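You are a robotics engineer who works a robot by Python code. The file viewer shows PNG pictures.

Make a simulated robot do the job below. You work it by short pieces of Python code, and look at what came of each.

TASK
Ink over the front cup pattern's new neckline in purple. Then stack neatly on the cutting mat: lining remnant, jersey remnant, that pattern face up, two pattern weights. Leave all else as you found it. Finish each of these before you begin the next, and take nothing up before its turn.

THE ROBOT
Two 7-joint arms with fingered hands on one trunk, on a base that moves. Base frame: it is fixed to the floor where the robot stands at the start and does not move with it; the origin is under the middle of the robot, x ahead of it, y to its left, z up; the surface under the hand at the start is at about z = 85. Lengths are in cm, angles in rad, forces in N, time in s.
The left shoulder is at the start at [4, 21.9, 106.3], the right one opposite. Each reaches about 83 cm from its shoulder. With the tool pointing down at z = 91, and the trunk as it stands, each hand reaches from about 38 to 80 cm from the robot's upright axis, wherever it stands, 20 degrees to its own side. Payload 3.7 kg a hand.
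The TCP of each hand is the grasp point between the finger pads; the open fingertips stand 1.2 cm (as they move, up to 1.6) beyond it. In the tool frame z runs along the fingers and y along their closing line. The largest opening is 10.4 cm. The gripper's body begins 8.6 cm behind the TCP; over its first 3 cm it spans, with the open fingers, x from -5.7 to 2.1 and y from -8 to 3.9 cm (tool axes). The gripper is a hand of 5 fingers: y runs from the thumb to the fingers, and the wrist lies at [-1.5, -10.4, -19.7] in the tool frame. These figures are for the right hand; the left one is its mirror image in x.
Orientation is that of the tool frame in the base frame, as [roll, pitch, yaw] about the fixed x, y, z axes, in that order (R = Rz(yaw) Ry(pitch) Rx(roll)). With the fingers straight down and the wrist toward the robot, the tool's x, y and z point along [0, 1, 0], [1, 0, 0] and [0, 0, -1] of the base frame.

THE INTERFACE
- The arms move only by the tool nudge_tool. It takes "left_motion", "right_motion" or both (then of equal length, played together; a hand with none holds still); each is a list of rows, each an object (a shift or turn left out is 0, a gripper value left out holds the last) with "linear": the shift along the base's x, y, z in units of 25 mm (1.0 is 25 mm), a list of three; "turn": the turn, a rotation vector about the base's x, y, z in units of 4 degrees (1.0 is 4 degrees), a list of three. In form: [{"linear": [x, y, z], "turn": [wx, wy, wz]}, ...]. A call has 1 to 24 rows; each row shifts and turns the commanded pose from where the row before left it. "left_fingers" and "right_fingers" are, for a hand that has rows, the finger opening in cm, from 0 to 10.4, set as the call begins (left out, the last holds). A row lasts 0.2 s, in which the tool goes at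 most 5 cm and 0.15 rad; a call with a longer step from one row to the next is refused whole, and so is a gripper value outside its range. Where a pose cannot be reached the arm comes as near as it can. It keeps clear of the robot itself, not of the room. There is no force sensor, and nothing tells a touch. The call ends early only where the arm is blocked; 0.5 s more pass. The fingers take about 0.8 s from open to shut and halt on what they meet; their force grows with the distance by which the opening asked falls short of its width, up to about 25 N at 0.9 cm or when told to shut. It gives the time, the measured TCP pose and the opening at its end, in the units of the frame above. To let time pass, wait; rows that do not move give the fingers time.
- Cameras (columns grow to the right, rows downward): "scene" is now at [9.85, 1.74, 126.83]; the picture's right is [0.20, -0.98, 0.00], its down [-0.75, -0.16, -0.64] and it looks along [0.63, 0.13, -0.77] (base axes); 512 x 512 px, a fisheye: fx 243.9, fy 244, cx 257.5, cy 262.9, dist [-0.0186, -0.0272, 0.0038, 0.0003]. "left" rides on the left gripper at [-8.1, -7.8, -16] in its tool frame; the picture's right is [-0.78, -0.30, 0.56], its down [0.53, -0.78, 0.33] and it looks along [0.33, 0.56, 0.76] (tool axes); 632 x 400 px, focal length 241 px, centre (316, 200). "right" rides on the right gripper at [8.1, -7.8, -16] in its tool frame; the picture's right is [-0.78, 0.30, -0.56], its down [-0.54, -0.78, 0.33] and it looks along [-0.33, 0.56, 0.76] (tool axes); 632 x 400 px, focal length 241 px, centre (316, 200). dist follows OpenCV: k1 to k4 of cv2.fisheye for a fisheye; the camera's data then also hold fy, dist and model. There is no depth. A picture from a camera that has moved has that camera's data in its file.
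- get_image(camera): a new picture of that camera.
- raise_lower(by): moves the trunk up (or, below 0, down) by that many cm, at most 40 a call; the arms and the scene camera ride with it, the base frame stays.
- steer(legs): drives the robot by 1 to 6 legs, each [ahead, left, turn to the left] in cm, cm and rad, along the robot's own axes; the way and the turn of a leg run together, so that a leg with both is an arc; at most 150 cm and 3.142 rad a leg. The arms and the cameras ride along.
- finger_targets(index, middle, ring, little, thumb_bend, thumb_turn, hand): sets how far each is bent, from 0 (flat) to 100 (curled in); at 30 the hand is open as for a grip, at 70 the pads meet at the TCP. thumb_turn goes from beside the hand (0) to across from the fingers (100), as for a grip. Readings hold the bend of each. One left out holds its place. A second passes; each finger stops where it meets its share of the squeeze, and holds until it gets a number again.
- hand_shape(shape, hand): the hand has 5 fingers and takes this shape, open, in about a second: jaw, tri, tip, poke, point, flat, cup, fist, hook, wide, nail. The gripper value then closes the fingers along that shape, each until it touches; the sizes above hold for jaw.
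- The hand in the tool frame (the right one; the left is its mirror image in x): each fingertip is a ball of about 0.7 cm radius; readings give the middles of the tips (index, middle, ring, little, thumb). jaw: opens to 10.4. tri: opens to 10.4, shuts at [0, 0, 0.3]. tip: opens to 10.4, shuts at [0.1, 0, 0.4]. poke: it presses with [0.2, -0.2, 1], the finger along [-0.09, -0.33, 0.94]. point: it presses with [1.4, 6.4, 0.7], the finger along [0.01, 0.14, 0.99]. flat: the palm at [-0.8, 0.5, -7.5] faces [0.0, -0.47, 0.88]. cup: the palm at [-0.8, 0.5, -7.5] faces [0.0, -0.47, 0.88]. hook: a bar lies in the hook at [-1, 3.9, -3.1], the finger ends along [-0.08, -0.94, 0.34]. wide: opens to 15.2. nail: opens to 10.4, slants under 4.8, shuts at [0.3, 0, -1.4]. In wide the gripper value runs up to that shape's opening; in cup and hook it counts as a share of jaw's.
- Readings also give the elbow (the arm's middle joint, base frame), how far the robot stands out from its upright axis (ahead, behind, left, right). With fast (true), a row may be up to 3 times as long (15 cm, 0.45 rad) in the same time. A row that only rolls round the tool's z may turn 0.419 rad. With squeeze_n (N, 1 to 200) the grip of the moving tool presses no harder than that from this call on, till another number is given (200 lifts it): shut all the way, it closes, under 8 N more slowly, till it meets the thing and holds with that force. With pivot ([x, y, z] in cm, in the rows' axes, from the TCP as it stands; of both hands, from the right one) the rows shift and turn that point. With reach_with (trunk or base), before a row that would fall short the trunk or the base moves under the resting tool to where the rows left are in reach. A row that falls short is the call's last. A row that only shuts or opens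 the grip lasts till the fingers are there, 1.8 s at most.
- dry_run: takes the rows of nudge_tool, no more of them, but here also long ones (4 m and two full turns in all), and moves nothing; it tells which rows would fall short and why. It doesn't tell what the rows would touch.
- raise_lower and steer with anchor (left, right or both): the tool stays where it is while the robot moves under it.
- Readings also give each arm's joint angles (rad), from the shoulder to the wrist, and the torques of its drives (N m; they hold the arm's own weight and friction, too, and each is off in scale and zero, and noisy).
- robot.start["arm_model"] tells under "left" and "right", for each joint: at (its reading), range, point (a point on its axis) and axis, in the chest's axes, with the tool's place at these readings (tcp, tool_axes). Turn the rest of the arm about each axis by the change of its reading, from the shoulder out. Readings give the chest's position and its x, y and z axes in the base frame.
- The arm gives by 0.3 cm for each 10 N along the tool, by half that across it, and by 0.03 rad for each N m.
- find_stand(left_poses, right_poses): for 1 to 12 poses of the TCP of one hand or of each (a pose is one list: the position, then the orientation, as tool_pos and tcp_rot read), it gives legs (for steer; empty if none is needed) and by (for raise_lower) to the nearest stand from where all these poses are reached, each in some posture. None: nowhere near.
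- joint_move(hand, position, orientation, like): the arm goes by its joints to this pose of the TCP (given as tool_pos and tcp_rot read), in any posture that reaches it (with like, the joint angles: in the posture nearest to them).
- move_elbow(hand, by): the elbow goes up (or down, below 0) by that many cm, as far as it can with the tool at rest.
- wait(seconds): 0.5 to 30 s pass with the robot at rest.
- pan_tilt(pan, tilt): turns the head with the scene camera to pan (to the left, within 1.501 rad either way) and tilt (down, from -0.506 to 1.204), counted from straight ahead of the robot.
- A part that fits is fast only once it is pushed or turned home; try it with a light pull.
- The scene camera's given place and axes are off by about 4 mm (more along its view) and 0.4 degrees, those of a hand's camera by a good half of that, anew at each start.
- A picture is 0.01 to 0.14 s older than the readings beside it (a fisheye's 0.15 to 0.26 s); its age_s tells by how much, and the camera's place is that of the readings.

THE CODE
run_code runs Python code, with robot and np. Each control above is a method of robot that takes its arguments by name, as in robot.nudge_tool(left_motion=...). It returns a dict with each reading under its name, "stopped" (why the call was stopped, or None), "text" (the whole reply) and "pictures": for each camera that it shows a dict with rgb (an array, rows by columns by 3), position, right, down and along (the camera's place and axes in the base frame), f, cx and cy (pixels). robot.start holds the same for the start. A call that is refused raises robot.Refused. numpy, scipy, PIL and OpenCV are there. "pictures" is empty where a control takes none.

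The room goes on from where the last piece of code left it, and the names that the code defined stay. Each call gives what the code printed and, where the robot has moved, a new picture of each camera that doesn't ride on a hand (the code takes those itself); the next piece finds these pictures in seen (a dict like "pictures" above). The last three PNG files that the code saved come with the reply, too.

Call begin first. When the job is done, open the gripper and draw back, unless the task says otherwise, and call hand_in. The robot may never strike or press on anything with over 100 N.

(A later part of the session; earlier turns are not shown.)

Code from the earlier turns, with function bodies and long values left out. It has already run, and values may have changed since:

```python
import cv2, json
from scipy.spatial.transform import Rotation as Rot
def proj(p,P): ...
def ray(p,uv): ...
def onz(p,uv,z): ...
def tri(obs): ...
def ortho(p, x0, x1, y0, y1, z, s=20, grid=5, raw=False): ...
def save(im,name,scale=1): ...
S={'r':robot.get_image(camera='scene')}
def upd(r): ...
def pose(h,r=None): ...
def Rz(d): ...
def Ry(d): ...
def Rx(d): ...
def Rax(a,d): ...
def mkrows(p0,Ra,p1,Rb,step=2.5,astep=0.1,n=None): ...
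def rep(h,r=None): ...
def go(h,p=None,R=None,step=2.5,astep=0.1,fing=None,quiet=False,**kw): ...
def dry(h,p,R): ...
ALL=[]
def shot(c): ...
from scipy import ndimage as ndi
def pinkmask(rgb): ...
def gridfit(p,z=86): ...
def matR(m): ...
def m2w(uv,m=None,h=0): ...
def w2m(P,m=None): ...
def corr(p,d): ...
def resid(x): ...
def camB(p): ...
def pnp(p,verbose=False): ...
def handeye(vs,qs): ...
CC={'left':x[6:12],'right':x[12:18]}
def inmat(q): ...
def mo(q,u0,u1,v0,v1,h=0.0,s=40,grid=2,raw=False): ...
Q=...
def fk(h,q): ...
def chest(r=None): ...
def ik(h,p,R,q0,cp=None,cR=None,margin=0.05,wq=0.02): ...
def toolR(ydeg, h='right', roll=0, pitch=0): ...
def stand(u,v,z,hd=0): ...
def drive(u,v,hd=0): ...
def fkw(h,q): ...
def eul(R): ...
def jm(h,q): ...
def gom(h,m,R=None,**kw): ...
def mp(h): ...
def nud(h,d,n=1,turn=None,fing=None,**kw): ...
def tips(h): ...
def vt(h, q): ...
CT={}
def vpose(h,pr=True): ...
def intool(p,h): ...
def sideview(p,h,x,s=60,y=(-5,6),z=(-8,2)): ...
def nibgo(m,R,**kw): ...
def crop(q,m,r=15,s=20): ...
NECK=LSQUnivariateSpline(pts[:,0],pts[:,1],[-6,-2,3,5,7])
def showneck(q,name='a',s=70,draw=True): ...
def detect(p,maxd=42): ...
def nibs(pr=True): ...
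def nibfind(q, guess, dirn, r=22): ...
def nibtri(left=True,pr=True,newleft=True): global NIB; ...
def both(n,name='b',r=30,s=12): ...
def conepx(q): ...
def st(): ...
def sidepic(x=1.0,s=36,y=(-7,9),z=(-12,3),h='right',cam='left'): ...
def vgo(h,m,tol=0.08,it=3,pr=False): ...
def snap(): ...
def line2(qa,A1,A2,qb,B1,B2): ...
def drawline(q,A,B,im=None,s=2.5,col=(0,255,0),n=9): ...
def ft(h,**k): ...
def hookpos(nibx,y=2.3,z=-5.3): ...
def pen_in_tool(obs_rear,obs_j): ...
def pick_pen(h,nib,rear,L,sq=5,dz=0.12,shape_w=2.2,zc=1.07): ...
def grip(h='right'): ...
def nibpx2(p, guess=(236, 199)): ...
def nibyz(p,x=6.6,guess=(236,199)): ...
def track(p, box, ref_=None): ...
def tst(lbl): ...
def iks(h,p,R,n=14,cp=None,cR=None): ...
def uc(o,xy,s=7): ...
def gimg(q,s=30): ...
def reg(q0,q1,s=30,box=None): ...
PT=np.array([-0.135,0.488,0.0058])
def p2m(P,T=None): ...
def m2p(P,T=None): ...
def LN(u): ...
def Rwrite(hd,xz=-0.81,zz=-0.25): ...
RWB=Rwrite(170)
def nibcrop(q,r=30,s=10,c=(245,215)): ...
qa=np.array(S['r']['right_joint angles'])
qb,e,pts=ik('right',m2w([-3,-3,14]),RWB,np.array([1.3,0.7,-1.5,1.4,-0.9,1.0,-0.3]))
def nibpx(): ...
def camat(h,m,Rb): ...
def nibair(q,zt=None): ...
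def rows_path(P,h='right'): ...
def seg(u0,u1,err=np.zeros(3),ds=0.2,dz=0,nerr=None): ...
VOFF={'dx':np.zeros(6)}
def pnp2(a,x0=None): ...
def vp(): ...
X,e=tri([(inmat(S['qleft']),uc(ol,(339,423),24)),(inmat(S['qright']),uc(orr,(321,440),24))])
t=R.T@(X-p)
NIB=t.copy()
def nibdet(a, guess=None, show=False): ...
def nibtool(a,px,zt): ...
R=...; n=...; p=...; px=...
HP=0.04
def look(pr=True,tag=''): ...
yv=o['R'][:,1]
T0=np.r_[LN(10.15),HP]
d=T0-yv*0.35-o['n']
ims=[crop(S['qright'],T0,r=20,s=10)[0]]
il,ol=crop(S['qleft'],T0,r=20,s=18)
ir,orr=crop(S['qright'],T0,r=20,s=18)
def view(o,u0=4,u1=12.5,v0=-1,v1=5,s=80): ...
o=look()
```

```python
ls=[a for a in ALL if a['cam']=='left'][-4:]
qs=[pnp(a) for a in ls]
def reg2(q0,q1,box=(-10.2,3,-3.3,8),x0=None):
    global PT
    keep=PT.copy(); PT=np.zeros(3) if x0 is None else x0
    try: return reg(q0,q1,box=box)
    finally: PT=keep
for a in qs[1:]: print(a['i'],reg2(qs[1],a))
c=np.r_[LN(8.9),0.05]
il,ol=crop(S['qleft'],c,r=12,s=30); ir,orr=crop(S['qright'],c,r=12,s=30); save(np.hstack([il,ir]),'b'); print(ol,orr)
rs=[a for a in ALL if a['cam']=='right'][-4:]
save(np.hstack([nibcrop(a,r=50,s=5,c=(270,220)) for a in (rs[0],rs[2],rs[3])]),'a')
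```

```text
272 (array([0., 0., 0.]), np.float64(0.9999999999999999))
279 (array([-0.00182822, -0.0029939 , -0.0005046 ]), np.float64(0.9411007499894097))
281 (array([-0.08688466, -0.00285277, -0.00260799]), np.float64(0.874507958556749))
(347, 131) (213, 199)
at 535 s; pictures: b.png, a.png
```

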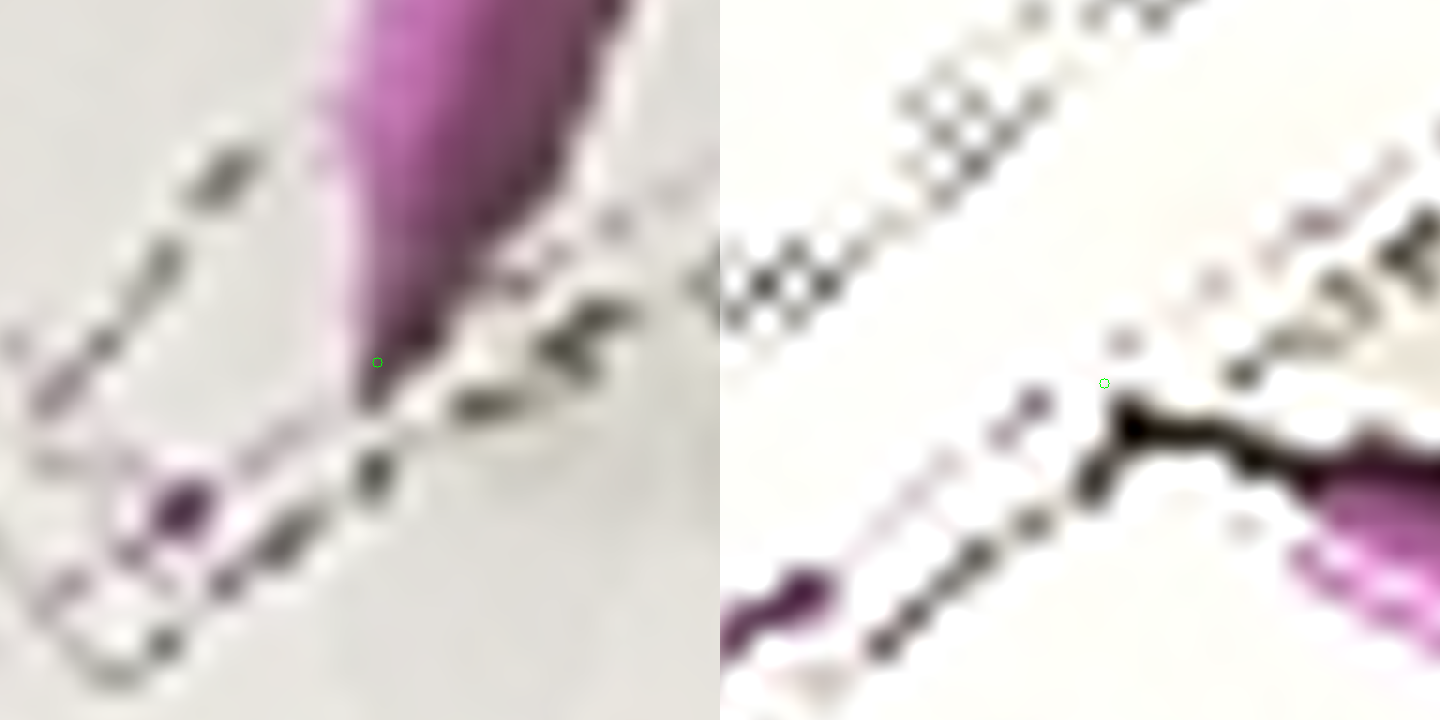

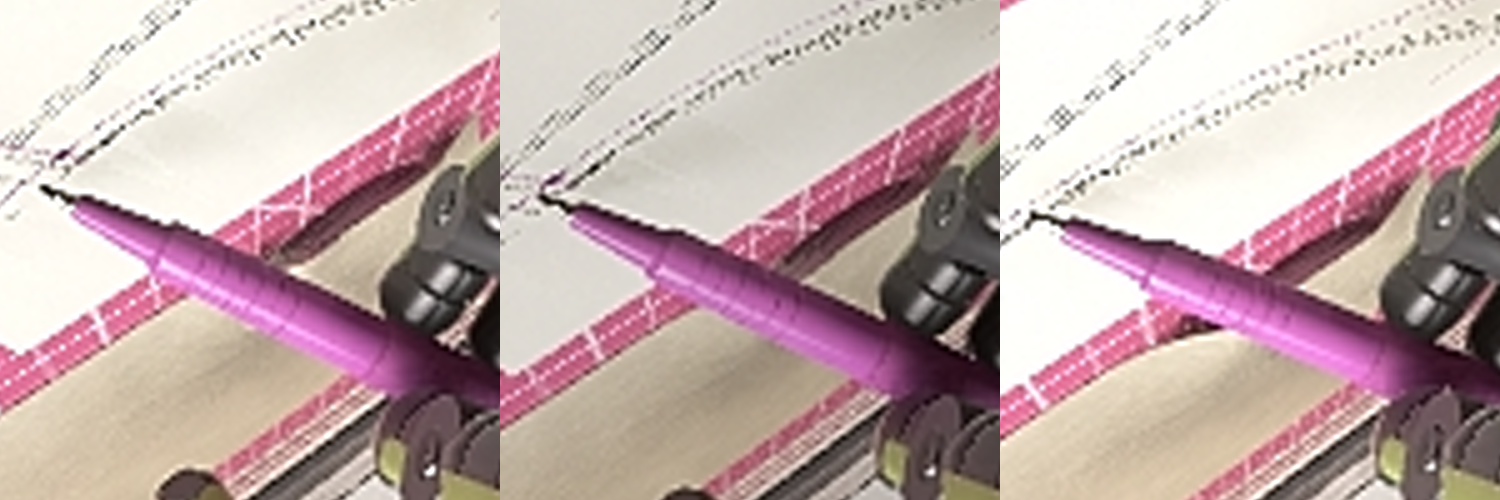

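```python
p,R=o['p'],o['R']
X,e=tri([(inmat(S['qleft']),uc(ol,(366,405),30)),(inmat(S['qright']),uc(orr,(396,418),30))]); t=R.T@(X-p); print(X,t,e)
S['px']=np.array([227.,211.])
nud('right',-yv*0.3+np.array([0,0,0.35]),n=3); o=look(); print(grip())
ims=[nibcrop(S['rawright'],r=25,s=10,c=(240,212))]
for k in range(3):
    upd(robot.wait(seconds=2)); o=look(); print(grip()); ims.append(nibcrop(S['rawright'],r=25,s=10,c=(240,212)))
save(np.hstack(ims[:3]),'c'); view(o)
```

```text
[8.78913436 1.68309305 0.06277855] [ 6.53641324 -1.0297363   1.14144786] [array([ 0.2, -0.1]), array([-0.2,  0.2])]
 px [227.  208.9] y -0.87 h 0.39 hfree 0.28 air(u,ct) 9.17 -0.69 plane(u,ct) 9.12 0.17 res 9 w 0.38
(0.38, [[0.96, 0.79, 0.38], [-0.91, 0.99, 0.38], [0.05, -1.32, 0.35]])
 px [227.  208.9] y -0.87 h 0.57 hfree 0.47 air(u,ct) 9.02 -0.18 plane(u,ct) 8.94 1.14 res 0.05 w 0.38
(0.38, [[0.96, 0.79, 0.38], [-0.91, 0.99, 0.38], [0.05, -1.32, 0.35]])
 px [228.8 207.7] y -0.72 h 0.36 hfree 0.28 air(u,ct) 9.02 -0.6 plane(u,ct) 8.97 0.19 res 9 w 0.46
(0.46, [[0.96, 0.79, 0.38], [-0.77, 0.99, 0.4], [-0.04, -1.25, 0.29]])
 px [228.1 206.8] y -0.69 h 0.28 hfree 0.28 air(u,ct) 9.03 -0.62 plane(u,ct) 8.99 -0.03 res 9 w 0.48
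(0.48, [[0.96, 0.79, 0.38], [-0.91, 1.01, 0.44], [-0.04, -1.25, 0.29]])
at 542 s; pictures: scene, c.png, a.png, b.png
```

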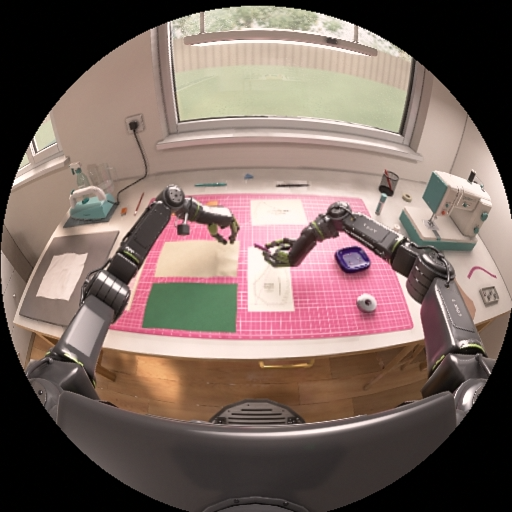

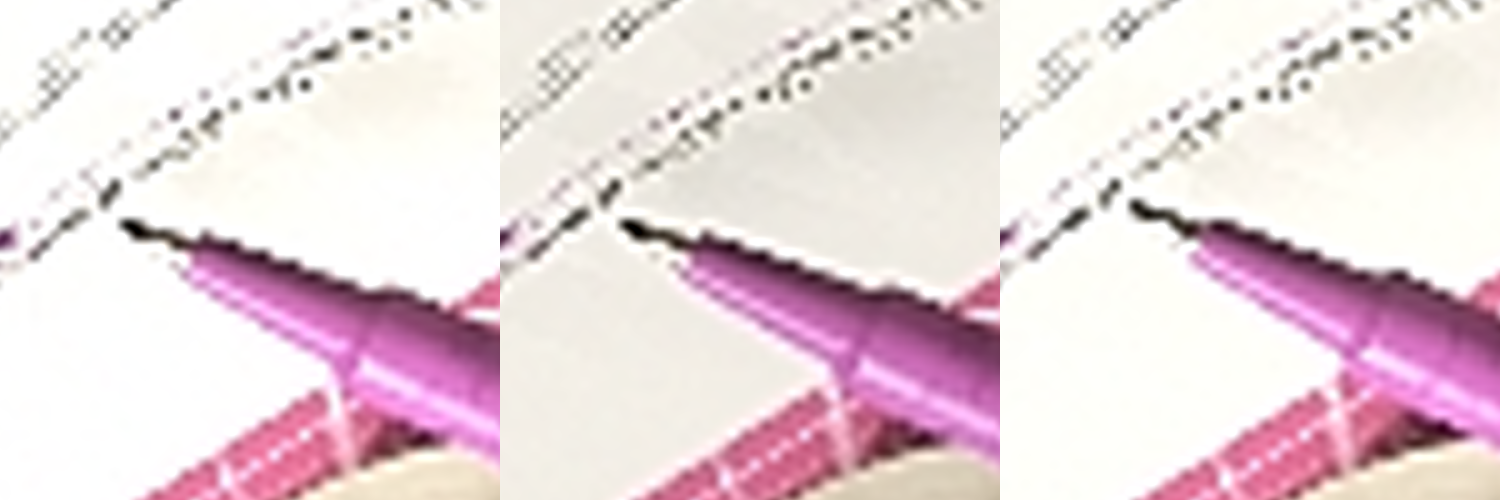

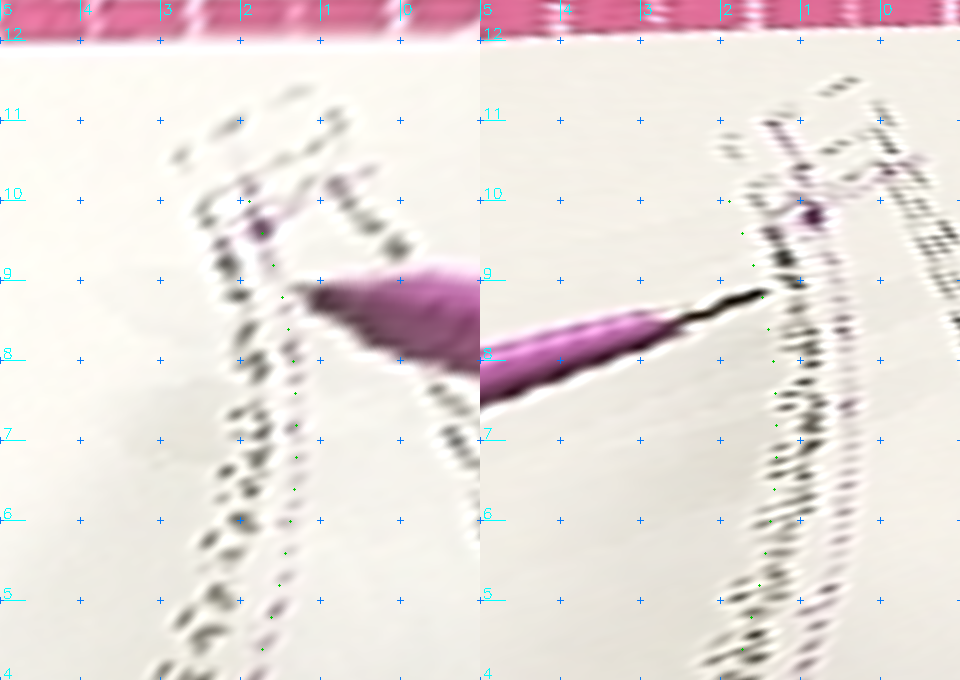

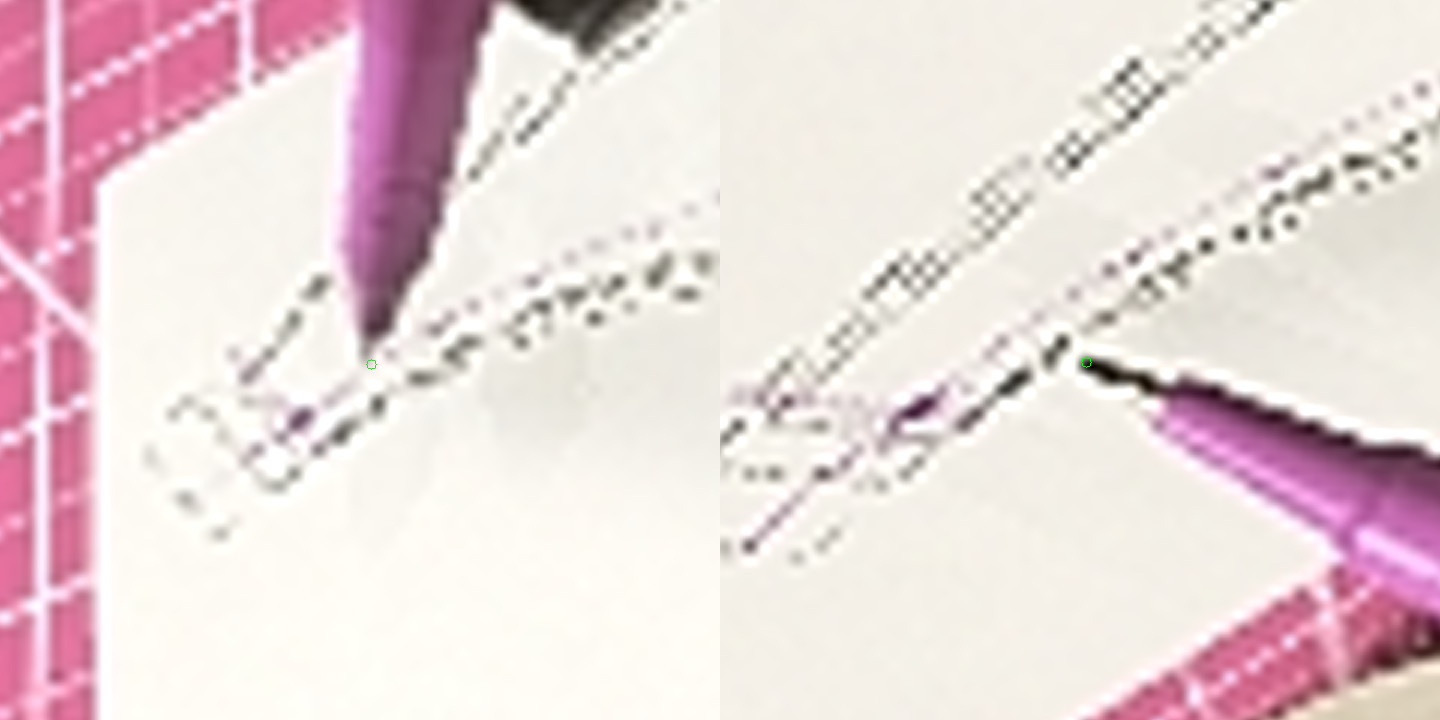

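```python
PT=PT+np.array([-0.087,-0.003,-0.0026])
def setoff(q,a):
    q0=corr(a,CC[a['cam']]); B=camB(q0); VOFF['dx']=np.r_[B.T@(q['position']-q0['position']),Rot.from_matrix(B.T@camB(q)).as_rotvec()]
nud('right',[0,0,3],n=3)
gom('left',[8,26,10],toolR(-45,'left'),step=2,quiet=True)
gom('right',[-3,-3,14],RWB,step=1.5,quiet=True); rep('right')
qb2=np.array(S['r']['right_joint angles'])
for t in (0.65,0.3,0.0):
    jm('right',qa+(qb2-qa)*t)
    if S['r']['right_grip_width']<0.15: break
print(grip())
gom('right',[-5,-8.5,3],toolR(89),step=1.5,quiet=True)
p,R=vgo('right',[-5,-8.5,1.6],it=1)
gom('left',[-7,7,5],toolR(-80,'left'),step=2,quiet=True); vpose('left'); vpose('right')
both(p+R@np.array([0.5,0,0.3]),r=100,s=4); print(S['r']['right_bend'],grip())
```

```text
right [52.26, 12.86, 99.29] [-2.019, 0.952, -0.908] w 0.48 q [1.307, 0.855, -1.473, 1.506, -0.703, 1.211, -0.234] elb [22.99, -17.31, 115.02] stop None
right [66.0, 10.95, 113.97] [-0.331, 1.465, -0.064] w 0.65 q [1.388, 0.864, -1.511, 1.583, 0.209, 0.422, -0.422] elb [22.77, -16.92, 116.63] stop None
right [66.84, 3.41, 103.84] [2.929, 0.881, 2.631] w 0.62 q [1.471, 0.869, -1.571, 1.644, 1.243, -0.367, -0.731] elb [23.14, -16.97, 118.52] stop None
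right [49.34, 8.74, 98.57] [3.137, 0.006, 2.923] w 0.56 q [1.6, 0.867, -1.702, 1.693, 2.072, -1.0, -0.908] elb [23.31, -17.15, 122.0] stop None
(0.56, [[0.89, 0.89, 0.42], [-0.91, 0.88, 0.41], [0.06, -1.21, 0.27]])
vis [-5.126 -8.423  1.608] n 203 read [-4.9  -8.39  1.77] rot [ 0.06 -0.19  0.03]
vis [-7.222  6.77   4.963] n 104 read [-7.29  6.96  4.97] rot [-0.1   0.02  0.02]
vis [-5.105 -8.478  1.636] n 202 read [-4.89 -8.43  1.8 ] rot [-0.02 -0.13  0.01]
[69.0, 68.0, 100.0, 100.0, 67.0, 100.0] (0.59, [[0.89, 0.89, 0.42], [-0.84, 1.04, 0.43], [0.06, -1.21, 0.27]])
at 561 s; pictures: scene, b.png
```

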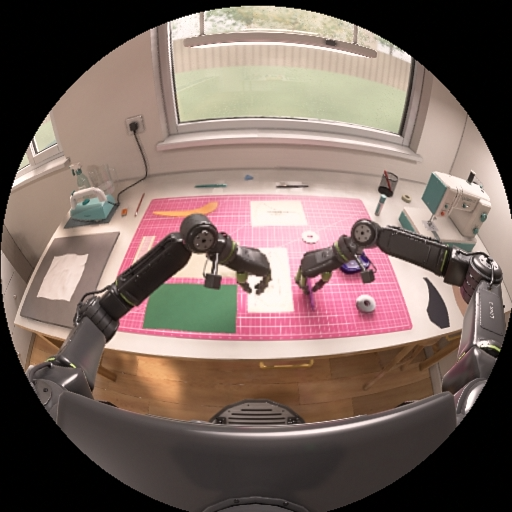

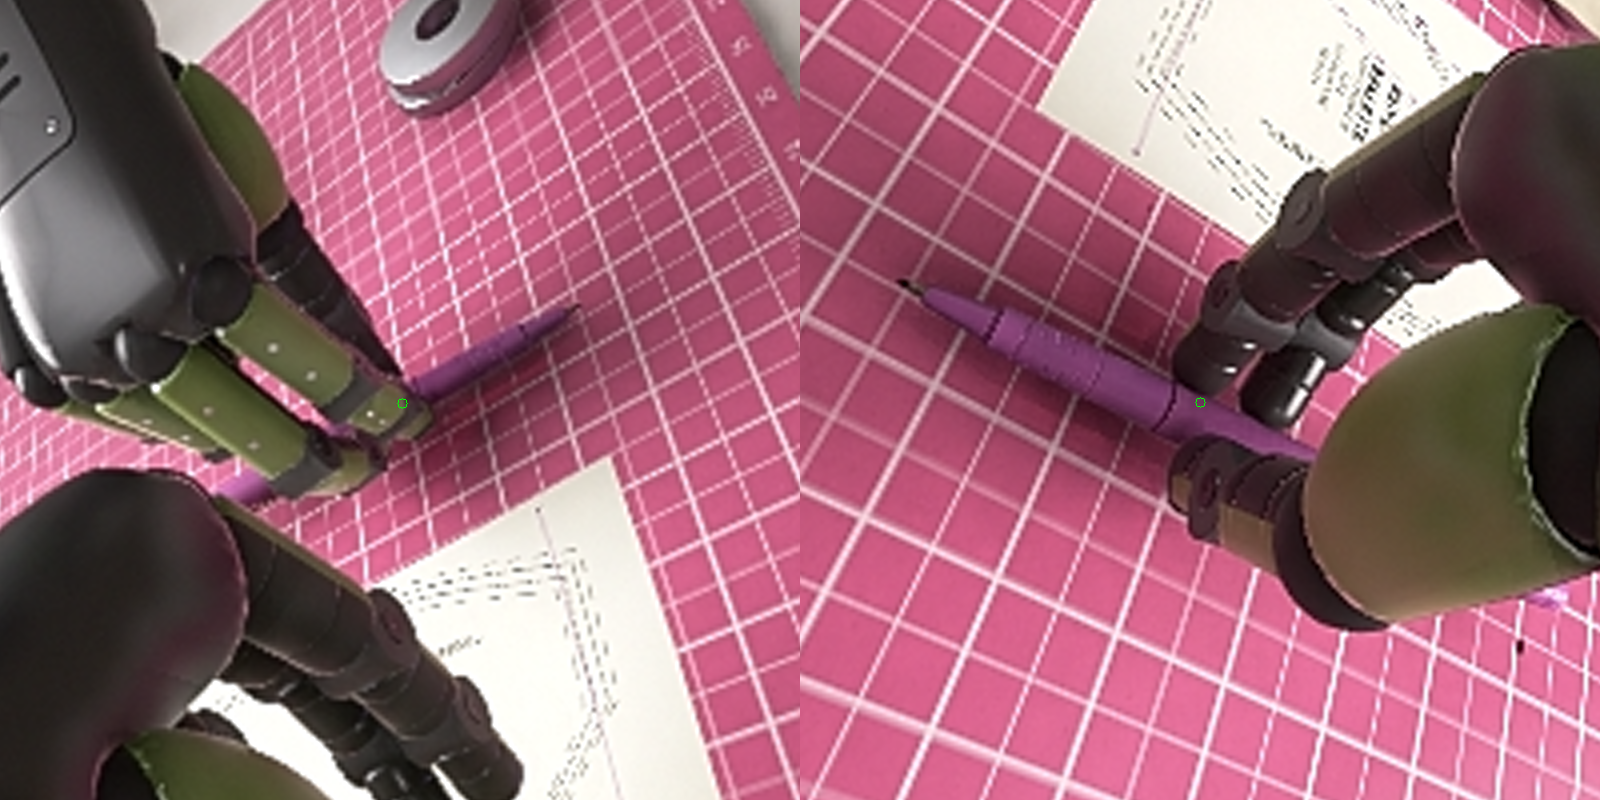

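```python
def lcrop(): return nibcrop(shot('left'),r=70,s=3,c=(290,220))
print(S['r']['left_bend'],S['r']['left_fingertips']); ims=[lcrop()]
nud('left',[0,0,0],n=1,squeeze_n=200)
ft('left',little=96); ims.append(lcrop())
ft('left',index=67,middle=67,thumb_bend=67); ims.append(lcrop())
ft('left',ring=67); ims.append(lcrop())
ft('left',index=64,middle=64,ring=64,thumb_bend=64); ims.append(lcrop())
ft('left',index=64.5,middle=64.5,ring=64.5,thumb_bend=64.5); ims.append(lcrop())
save(np.vstack([np.hstack(ims[:3]),np.hstack(ims[3:])]),'a'); print(S['r']['text'][:500])
```

```text
[67.0, 68.0, 95.0, 96.0, 68.0, 100.0] [[-0.88, 0.92, 0.41], [0.87, 1.0, 0.38], [2.39, -0.75, -5.45], [3.54, -0.86, -6.18], [0.01, -1.12, 0.27]]
{'little': 96} 0.68 [67.0, 68.0, 95.0, 96.0, 68.0, 100.0] [[-0.88, 0.92, 0.41], [0.87, 1.0, 0.38], [2.39, -0.75, -5.45], [3.47, -1.3, -5.97], [0.01, -1.12, 0.27]]
{'index': 67, 'middle': 67, 'thumb_bend': 67} 0.87 [66.0, 67.0, 95.0, 96.0, 67.0, 100.0] [[-0.61, 1.1, 0.42], [1.1, 1.06, 0.49], [2.39, -0.75, -5.45], [3.47, -1.3, -5.97], [0.0, -1.2, 0.32]]
{'ring': 67} 0.86 [66.0, 67.0, 83.0, 96.0, 67.0, 100.0] [[-0.61, 1.1, 0.42], [1.1, 1.06, 0.49], [2.61, -0.34, -3.38], [3.47, -1.3, -5.97], [0.0, -1.2, 0.32]]
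{'index': 64, 'middle': 64, 'ring': 64, 'thumb_bend': 64} 1.64 [63.0, 64.0, 75.0, 96.0, 64.0, 100.0] [[-0.62, 1.45, 0.37], [1.18, 1.5, 0.42], [2.62, 0.33, -1.49], [3.47, -1.3, -5.97], [0.07, -1.57, 0.34]]
{'index': 64.5, 'middle': 64.5, 'ring': 64.5, 'thumb_bend': 64.5} 1.64 [63.0, 64.0, 65.0, 96.0, 65.0, 100.0] [[-0.62, 1.45, 0.37], [1.18, 1.5, 0.42], [2.85, 1.4, -0.18], [3.47, -1.3, -5.97], [0.07, -1.57, 0.34]]
t: 566.6
left_tool_pos: [49.97, 23.75, 90.43]
left_tcp_rot: [-3.136, 0.004, -0.027]
left_grip_width: 1.64
left_shape: fingers
left_bend: [63.0, 64.0, 65.0, 96.0, 65.0, 100.0]
left_fingertips: [[-0.62, 1.45, 0.37], [1.18, 1.5, 0.42], [2.85, 1.4, -0.18], [3.47, -1.3, -5.97], [0.07, -1.57, 0.34]]
left_joint angles: [0.84, 0.435, -0.934, 1.747, 1.19, -1.302, -0.396]
left_joint torques: [10.61, 0.56, 6.01, 4.53, 0.31, 0.84, -0.01]
left_elbow: [39.95, 59.71, 102.36]
right_tool_pos: [49.21, 8.24, 87.01
at 567 s; pictures: scene, a.png
```

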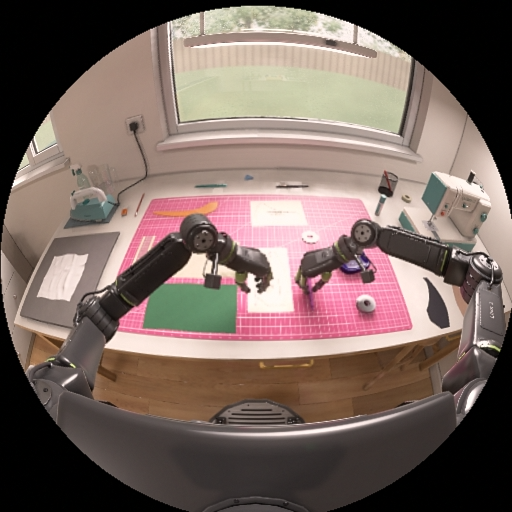

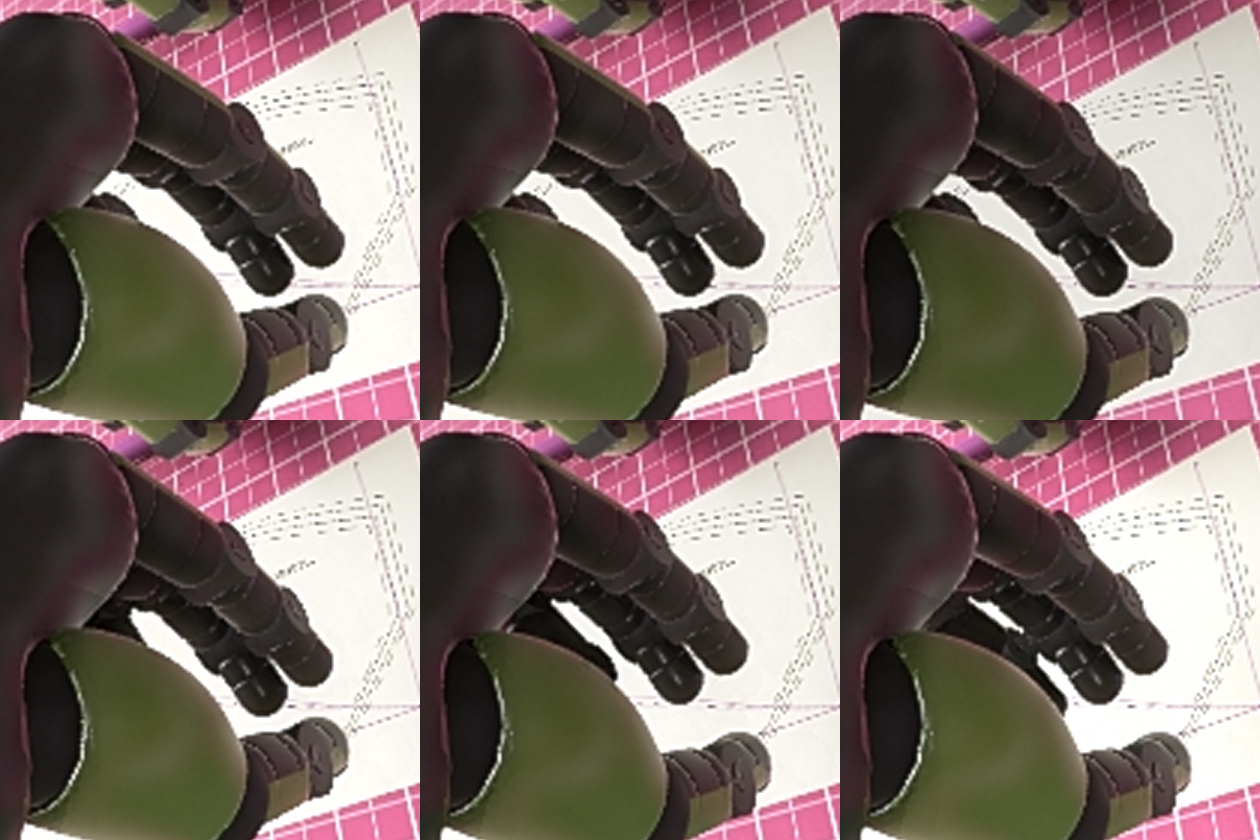

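```python
def rcrop(): 
    a=shot('right'); S['rawright']=a; return nibcrop(a,r=60,s=3,c=(275,225))
def nibpx2(a):
    # dark felt tip against any ground
    r=12; s=8; x0,y0=229-r,207-r; M=np.array([[s,0,-x0*s],[0,s,-y0*s]],float)
    im=cv2.warpAffine(a['rgb'],M,(2*r*s,2*r*s),flags=cv2.INTER_LINEAR).astype(np.float32).max(-1)
    w=np.clip(im.min()+25-im,0,None); lab,nl=ndi.label(w>0); k=lab[np.unravel_index(im.argmin(),im.shape)]; w=w*(lab==k)
    yy,xx=np.indices(w.shape); return np.array([(w*xx).sum()/w.sum()/s+x0,(w*yy).sum()/w.sum()/s+y0])
ims=[rcrop()]; print(np.round(nibpx2(S['rawright']),1))
ft('right',little=100); ims.append(rcrop()); print(np.round(nibpx2(S['rawright']),1))
for k in range(6):
    upd(robot.wait(seconds=3)); ims.append(rcrop()); print(np.round(nibpx2(S['rawright']),1),grip(),S['r']['right_bend'])
save(np.vstack([np.hstack(ims[:4]),np.hstack(ims[4:])]),'a')
```

```text
[230.5 207. ]
{'little': 100} 0.71 [69.0, 68.0, 100.0, 100.0, 66.0, 100.0] [[0.89, 0.89, 0.42], [-0.9, 1.05, 0.41], [-2.5, -0.45, -6.46], [-3.59, -0.69, -6.91], [0.0, -1.22, 0.24]]
[229.8 208.4]
[229.9 208.4] (0.71, [[0.89, 0.89, 0.42], [-0.9, 1.05, 0.41], [0.0, -1.22, 0.24]]) [69.0, 68.0, 100.0, 100.0, 66.0, 100.0]
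[229.8 208.4] (0.71, [[0.89, 0.89, 0.42], [-0.9, 1.05, 0.41], [0.0, -1.22, 0.24]]) [69.0, 68.0, 100.0, 100.0, 66.0, 100.0]
[229.8 208.4] (0.71, [[0.89, 0.89, 0.42], [-0.9, 1.05, 0.41], [0.0, -1.22, 0.24]]) [69.0, 68.0, 100.0, 100.0, 66.0, 100.0]
[229.8 208.4] (0.71, [[0.89, 0.89, 0.42], [-0.9, 1.05, 0.41], [0.0, -1.22, 0.24]]) [69.0, 68.0, 100.0, 100.0, 66.0, 100.0]
[229.8 208.4] (0.71, [[0.89, 0.89, 0.42], [-0.9, 1.05, 0.41], [0.0, -1.22, 0.24]]) [69.0, 68.0, 100.0, 100.0, 66.0, 100.0]
[229.8 208.4] (0.71, [[0.89, 0.89, 0.42], [-0.9, 1.05, 0.41], [0.0, -1.22, 0.24]]) [69.0, 68.0, 100.0, 100.0, 66.0, 100.0]
at 586 s; pictures: scene, a.png
```

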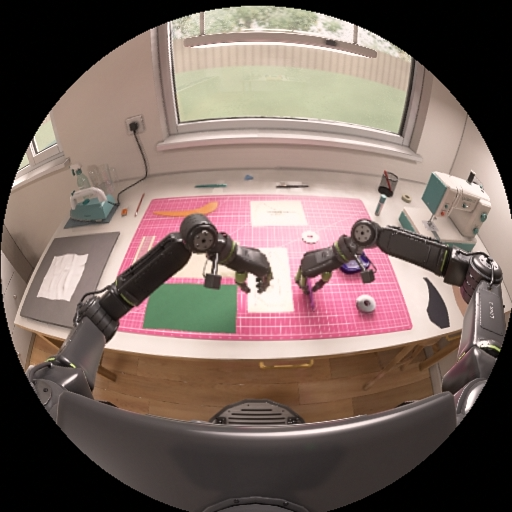

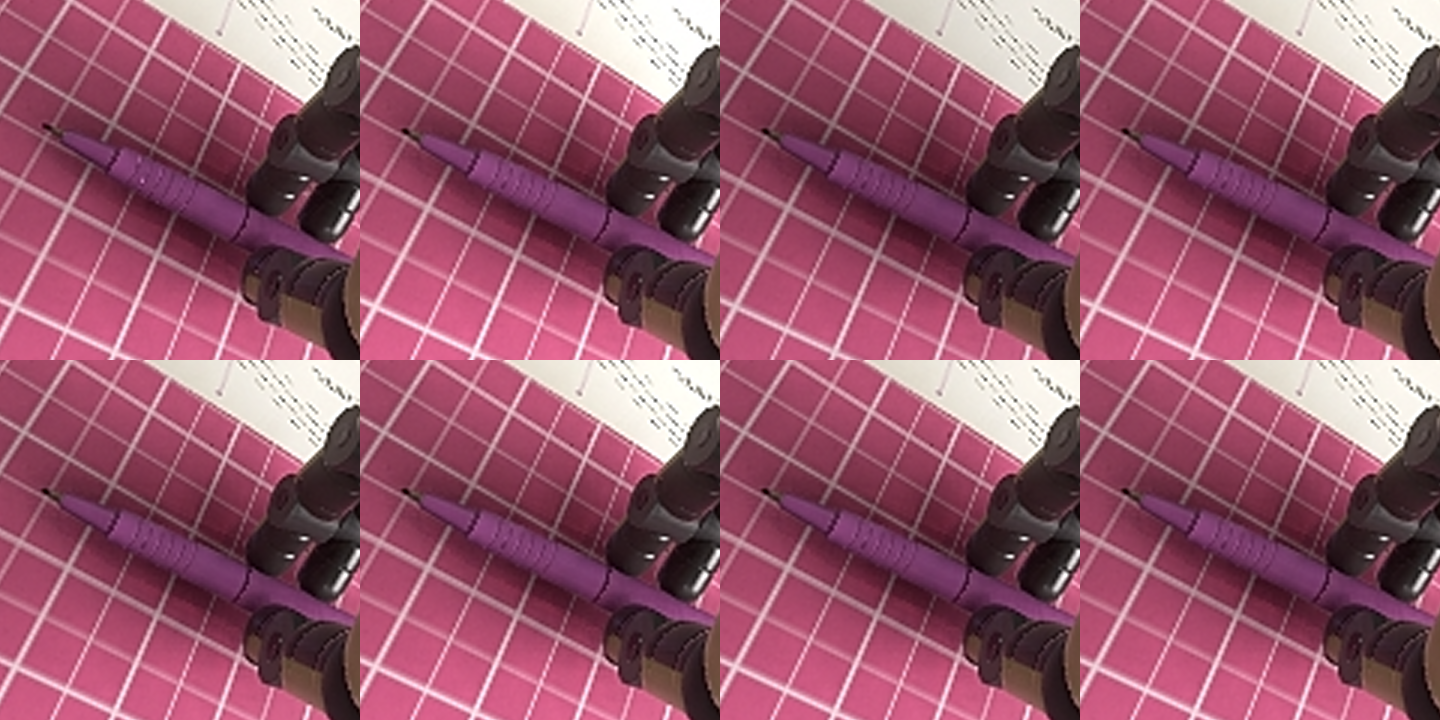

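```python
gom('left',[0,14,8],toolR(-50,'left'),step=2,quiet=True)
upd(robot.hand_shape(shape='tip',hand='left'))
RL=toolR(-20,'left',roll=-30)
gom('left',[9.0,7.2,4],RL,step=1.5,fing=2.6,squeeze_n=200,quiet=True); rep('left')
p,R=vpose('left'); T=np.array(S['r']['left_fingertips']); print(T); print(np.round(T@R.T+p,2)); print('cam',np.round(p+R@CT['left'][0],1),'wrist',np.round(p+R@[1.5,-10.4,-19.7],1))
save(S['qleft']['rgb'],'a',2); vpose('right'); save(S['qright']['rgb'],'b',2); print(grip(),S['r']['right_shape'])
```

```text
left [65.96, 20.79, 89.46] [-3.139, 0.524, 1.011] w 2.52 q [0.843, 0.243, -0.681, 1.197, 1.007, -1.052, 0.276] elb [40.25, 53.82, 101.46] stop None
vis [8.928 7.052 4.034] n 184 read [8.93 7.3  4.02] rot [ 0.03 -0.09 -0.07]
[[-0.03  1.99  0.48]
 [ 0.91 -0.37 -4.71]
 [ 2.48 -0.65 -5.62]
 [ 3.59 -0.74 -6.26]
 [-0.04 -2.12  0.3 ]]
[[10.7   6.11  3.63]
 [ 9.68 10.12  7.66]
 [10.05 11.92  7.66]
 [10.41 13.15  7.66]
 [ 6.88  7.62  3.8 ]]
cam [ 2.  10.7 21.9] wrist [ 3.1 21.1 20.4]
vis [-5.087 -8.503  1.627] n 203 read [-4.88 -8.43  1.58] rot [-0.   -0.13  0.01]
(0.71, [[0.89, 0.89, 0.42], [-0.9, 1.05, 0.41], [0.0, -1.22, 0.24]]) fingers
at 591 s; pictures: scene, a.png, b.png
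```

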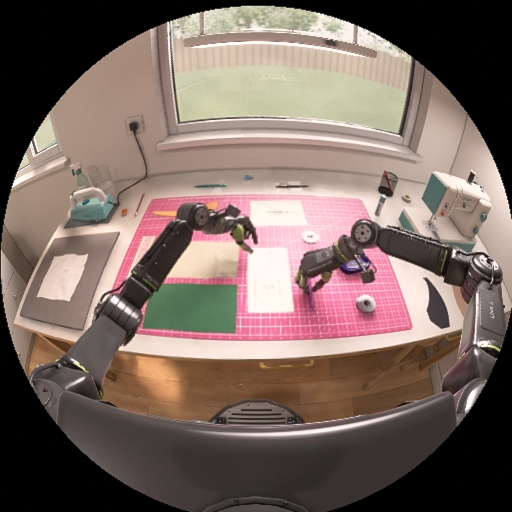

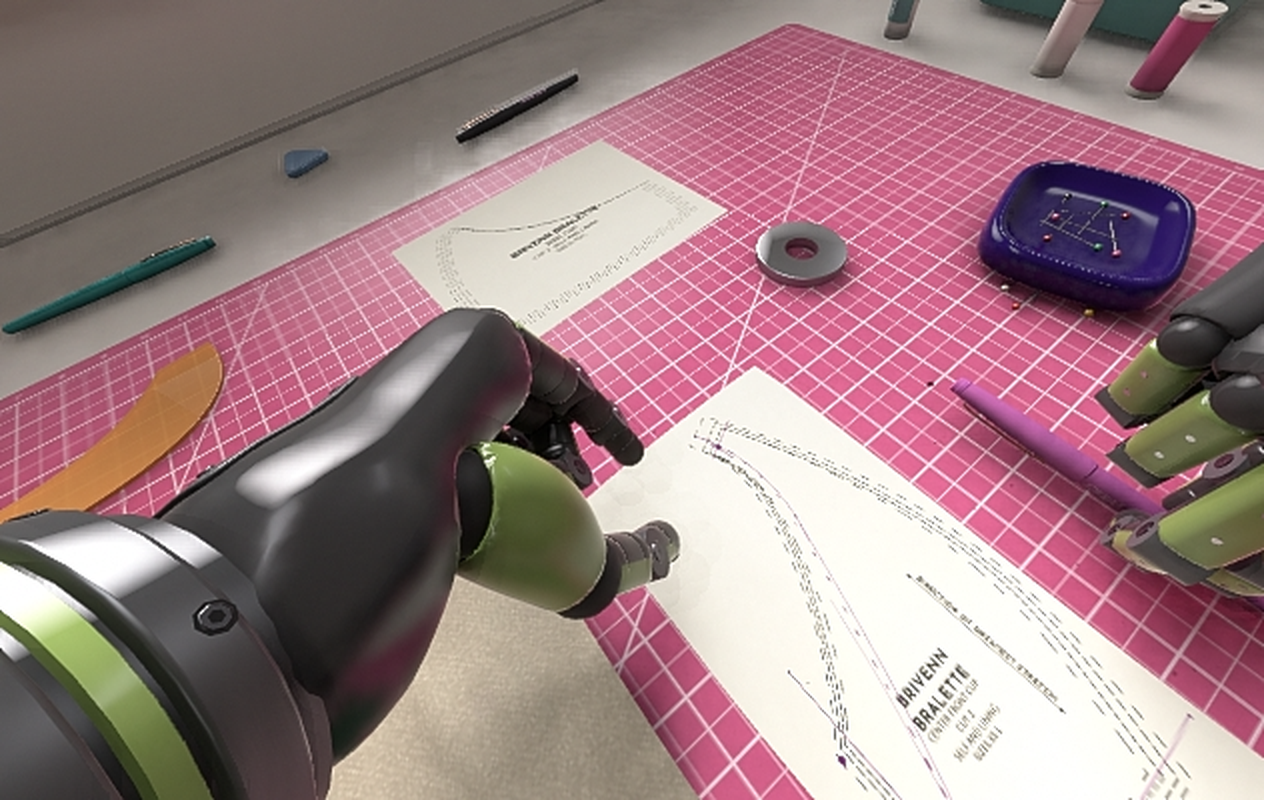

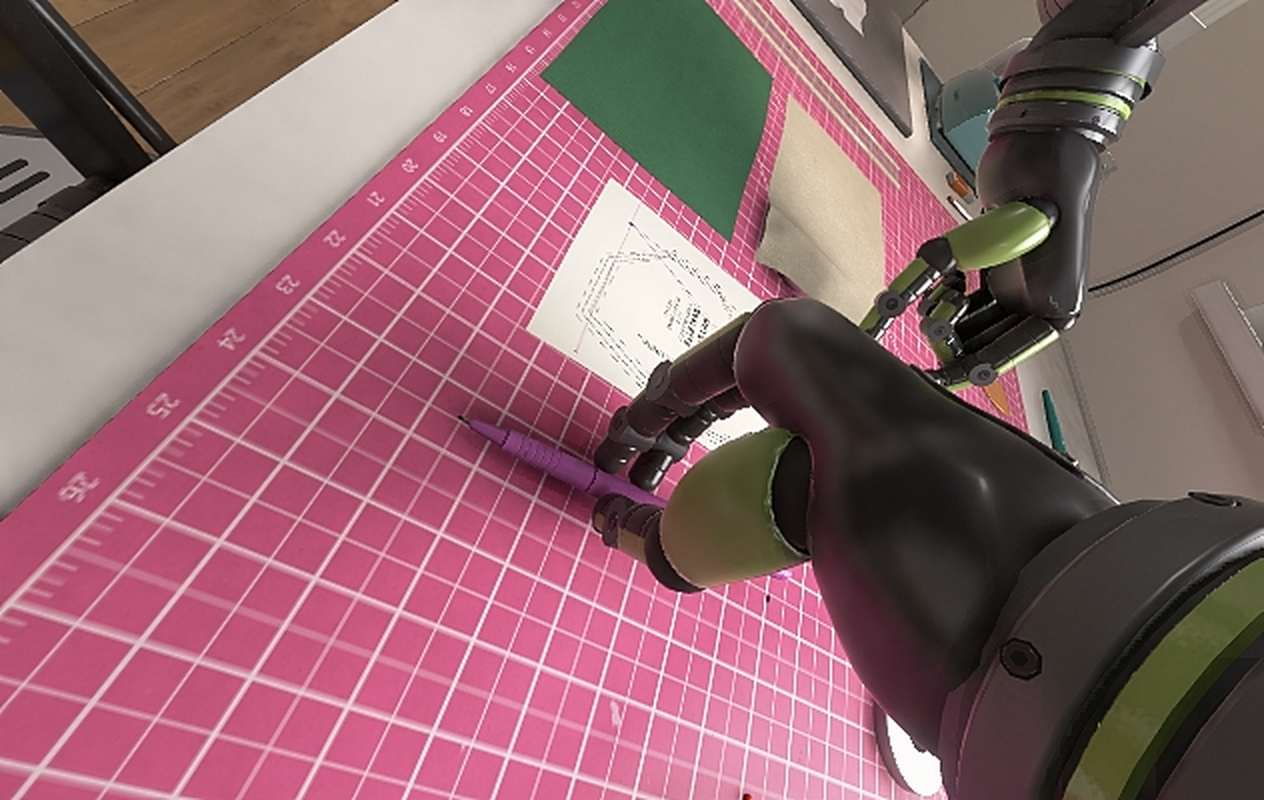

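```python
def nibpx_air():
    a=shot('right'); return nibcrop(a,r=60,s=3,c=(275,225))
nud('right',[0,0,3],n=3); print(grip(),S['r']['right_shape']); ims=[nibpx_air()]
gom('right',[-5,-8,13],toolR(89),step=1.5,quiet=True); ims.append(nibpx_air())
qa=np.array(S['r']['right_joint angles'])
for t in (0.3,0.65,1.0):
    jm('right',qa+(qb-qa)*t); print(grip(),S['r']['right_shape']); ims.append(nibpx_air())
    if S['r']['right_grip_width']<0.3: break
save(np.hstack(ims),'a')
nibgo([7,-3,3.0],RWB,step=1.2,quiet=True); rep('right')
vpose('left'); save(S['qleft']['rgb'],'b',2)
```

```text
(0.71, [[0.89, 0.89, 0.42], [-0.9, 1.05, 0.41], [0.0, -1.22, 0.24]]) fingers
right [66.59, 3.24, 104.42] [2.929, 0.872, 2.623] w 0.7 q [1.522, 0.871, -1.635, 1.648, 1.23, -0.349, -0.677] elb [22.96, -16.99, 119.81] stop None
(0.7, [[0.89, 0.89, 0.42], [-0.9, 1.05, 0.41], [0.0, -1.22, 0.24]]) fingers
right [65.99, 10.74, 114.11] [-0.29, 1.472, -0.03] w 0.68 q [1.375, 0.866, -1.503, 1.587, 0.208, 0.412, -0.422] elb [22.68, -17.13, 116.99] stop None
(0.68, [[0.89, 0.89, 0.42], [-0.9, 1.05, 0.41], [0.0, -1.22, 0.24]]) fingers
right [52.16, 13.07, 99.58] [-2.006, 0.941, -0.907] w 0.65 q [1.302, 0.862, -1.482, 1.522, -0.71, 1.183, -0.239] elb [22.72, -16.78, 115.3] stop None
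(0.65, [[0.89, 0.89, 0.42], [-0.9, 1.05, 0.41], [-0.03, -1.2, 0.27]]) fingers
right [58.65, 13.55, 93.6] [-2.01, 0.948, -0.907] w 0.65 q [1.243, 0.611, -1.473, 1.103, -0.712, 1.286, -0.396] elb [28.33, -11.54, 112.01] stop None
vis [8.95  7.112 4.02 ] n 152 read [8.98 7.3  3.98] rot [0.1  0.06 0.02]
at 602 s; pictures: scene, a.png, b.png
```

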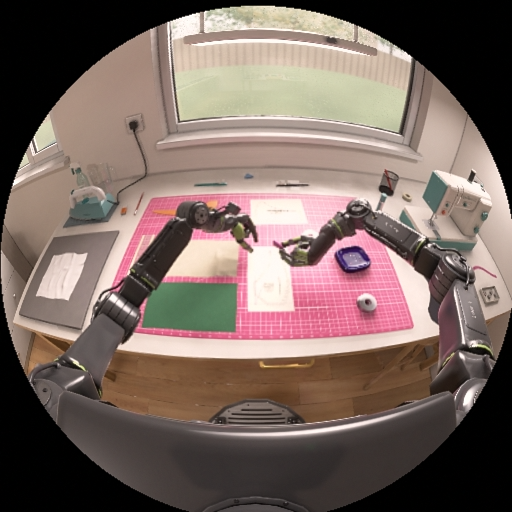

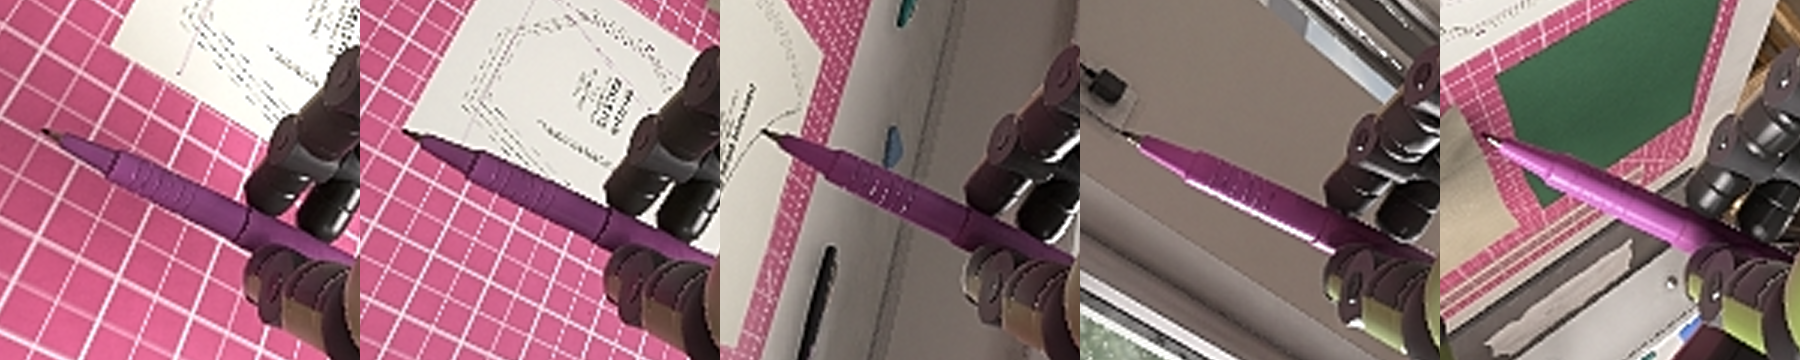

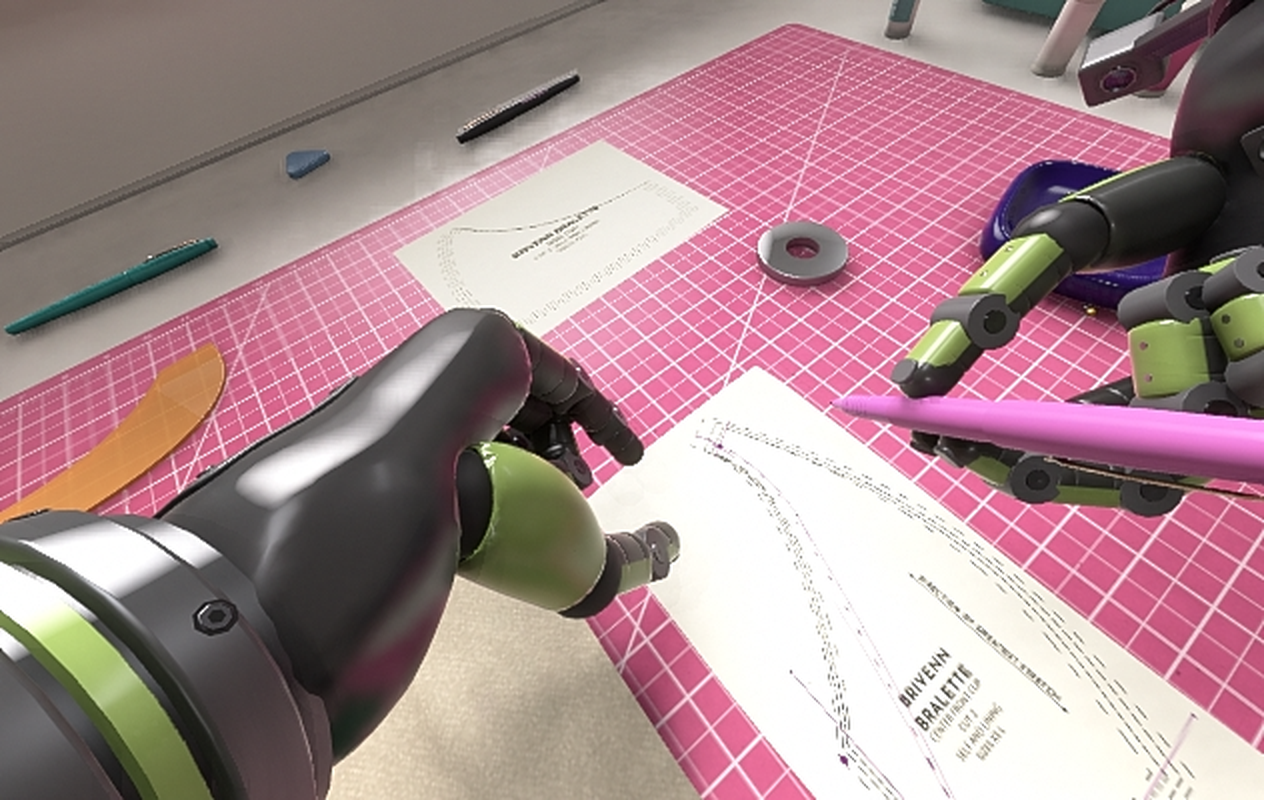

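```python
RL=toolR(-20,'left',roll=-30,pitch=2.2)
gom('left',[9.05,7.2,1.8],RL,step=0.8,quiet=True)
p,R=vpose('left'); T=np.array(S['r']['left_fingertips']); tp=(T@R.T+p)[[0,4]]; print(np.round(tp,2)); Q['f0']=S['qleft']
nud('left',[0,0,0.72-tp[:,2].mean()],n=3); p,R=vpose('left'); print(np.round((np.array(S['r']['left_fingertips'])@R.T+p)[[0,4]],2),S['r']['left_joint torques'])
nud('left',[0,0,-0.3],n=2); p,R=vpose('left'); print(np.round((np.array(S['r']['left_fingertips'])@R.T+p)[[0,4]],2),S['r']['left_joint torques'],S['r']['left_fingertips'])
Q['f1']=S['qleft']
print(reg(Q['b'],Q['f0'],box=(-4.5,11.3,0,5.0)),reg(Q['b'],Q['f1'],box=(-4.5,11.3,0,5.0)),PT)
save(S['qleft']['rgb'],'a',2); save(mo(S['qleft'],-6,12.5,-4,9,0.03,s=50),'b')
```

```text
vis [9.077 7.099 1.987] n 153 read [9.05 7.37 2.03] rot [ 0.02 -0.03  0.11]
[[10.88  6.18  1.65]
 [ 7.03  7.63  1.67]]
vis [9.079 7.169 1.211] n 165 read [8.99 7.4  1.19] rot [-0.   -0.08  0.09]
[[10.88  6.25  0.88]
 [ 7.03  7.7   0.9 ]] [12.01, 0.17, 3.78, 5.61, 0.26, 0.49, -0.06]
vis [9.171 7.202 1.17 ] n 166 read [9.2  7.52 1.22] rot [ 0.11 -0.07  0.12]
[[10.97  6.28  0.84]
 [ 7.12  7.64  0.83]] [10.0, -1.53, 2.11, 4.28, -0.01, 0.27, -0.19] [[-0.03, 1.99, 0.48], [0.91, -0.37, -4.71], [2.48, -0.65, -5.62], [3.59, -0.74, -6.26], [-0.1, -2.09, 0.37]]
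(array([-0.22186798,  0.47864055,  0.00258817]), np.float64(0.938313144645354)) (array([-0.22358152,  0.48052204,  0.00248794]), np.float64(0.9126393516636853)) [-0.222   0.485   0.0032]
at 605 s; pictures: scene, a.png, b.png
```

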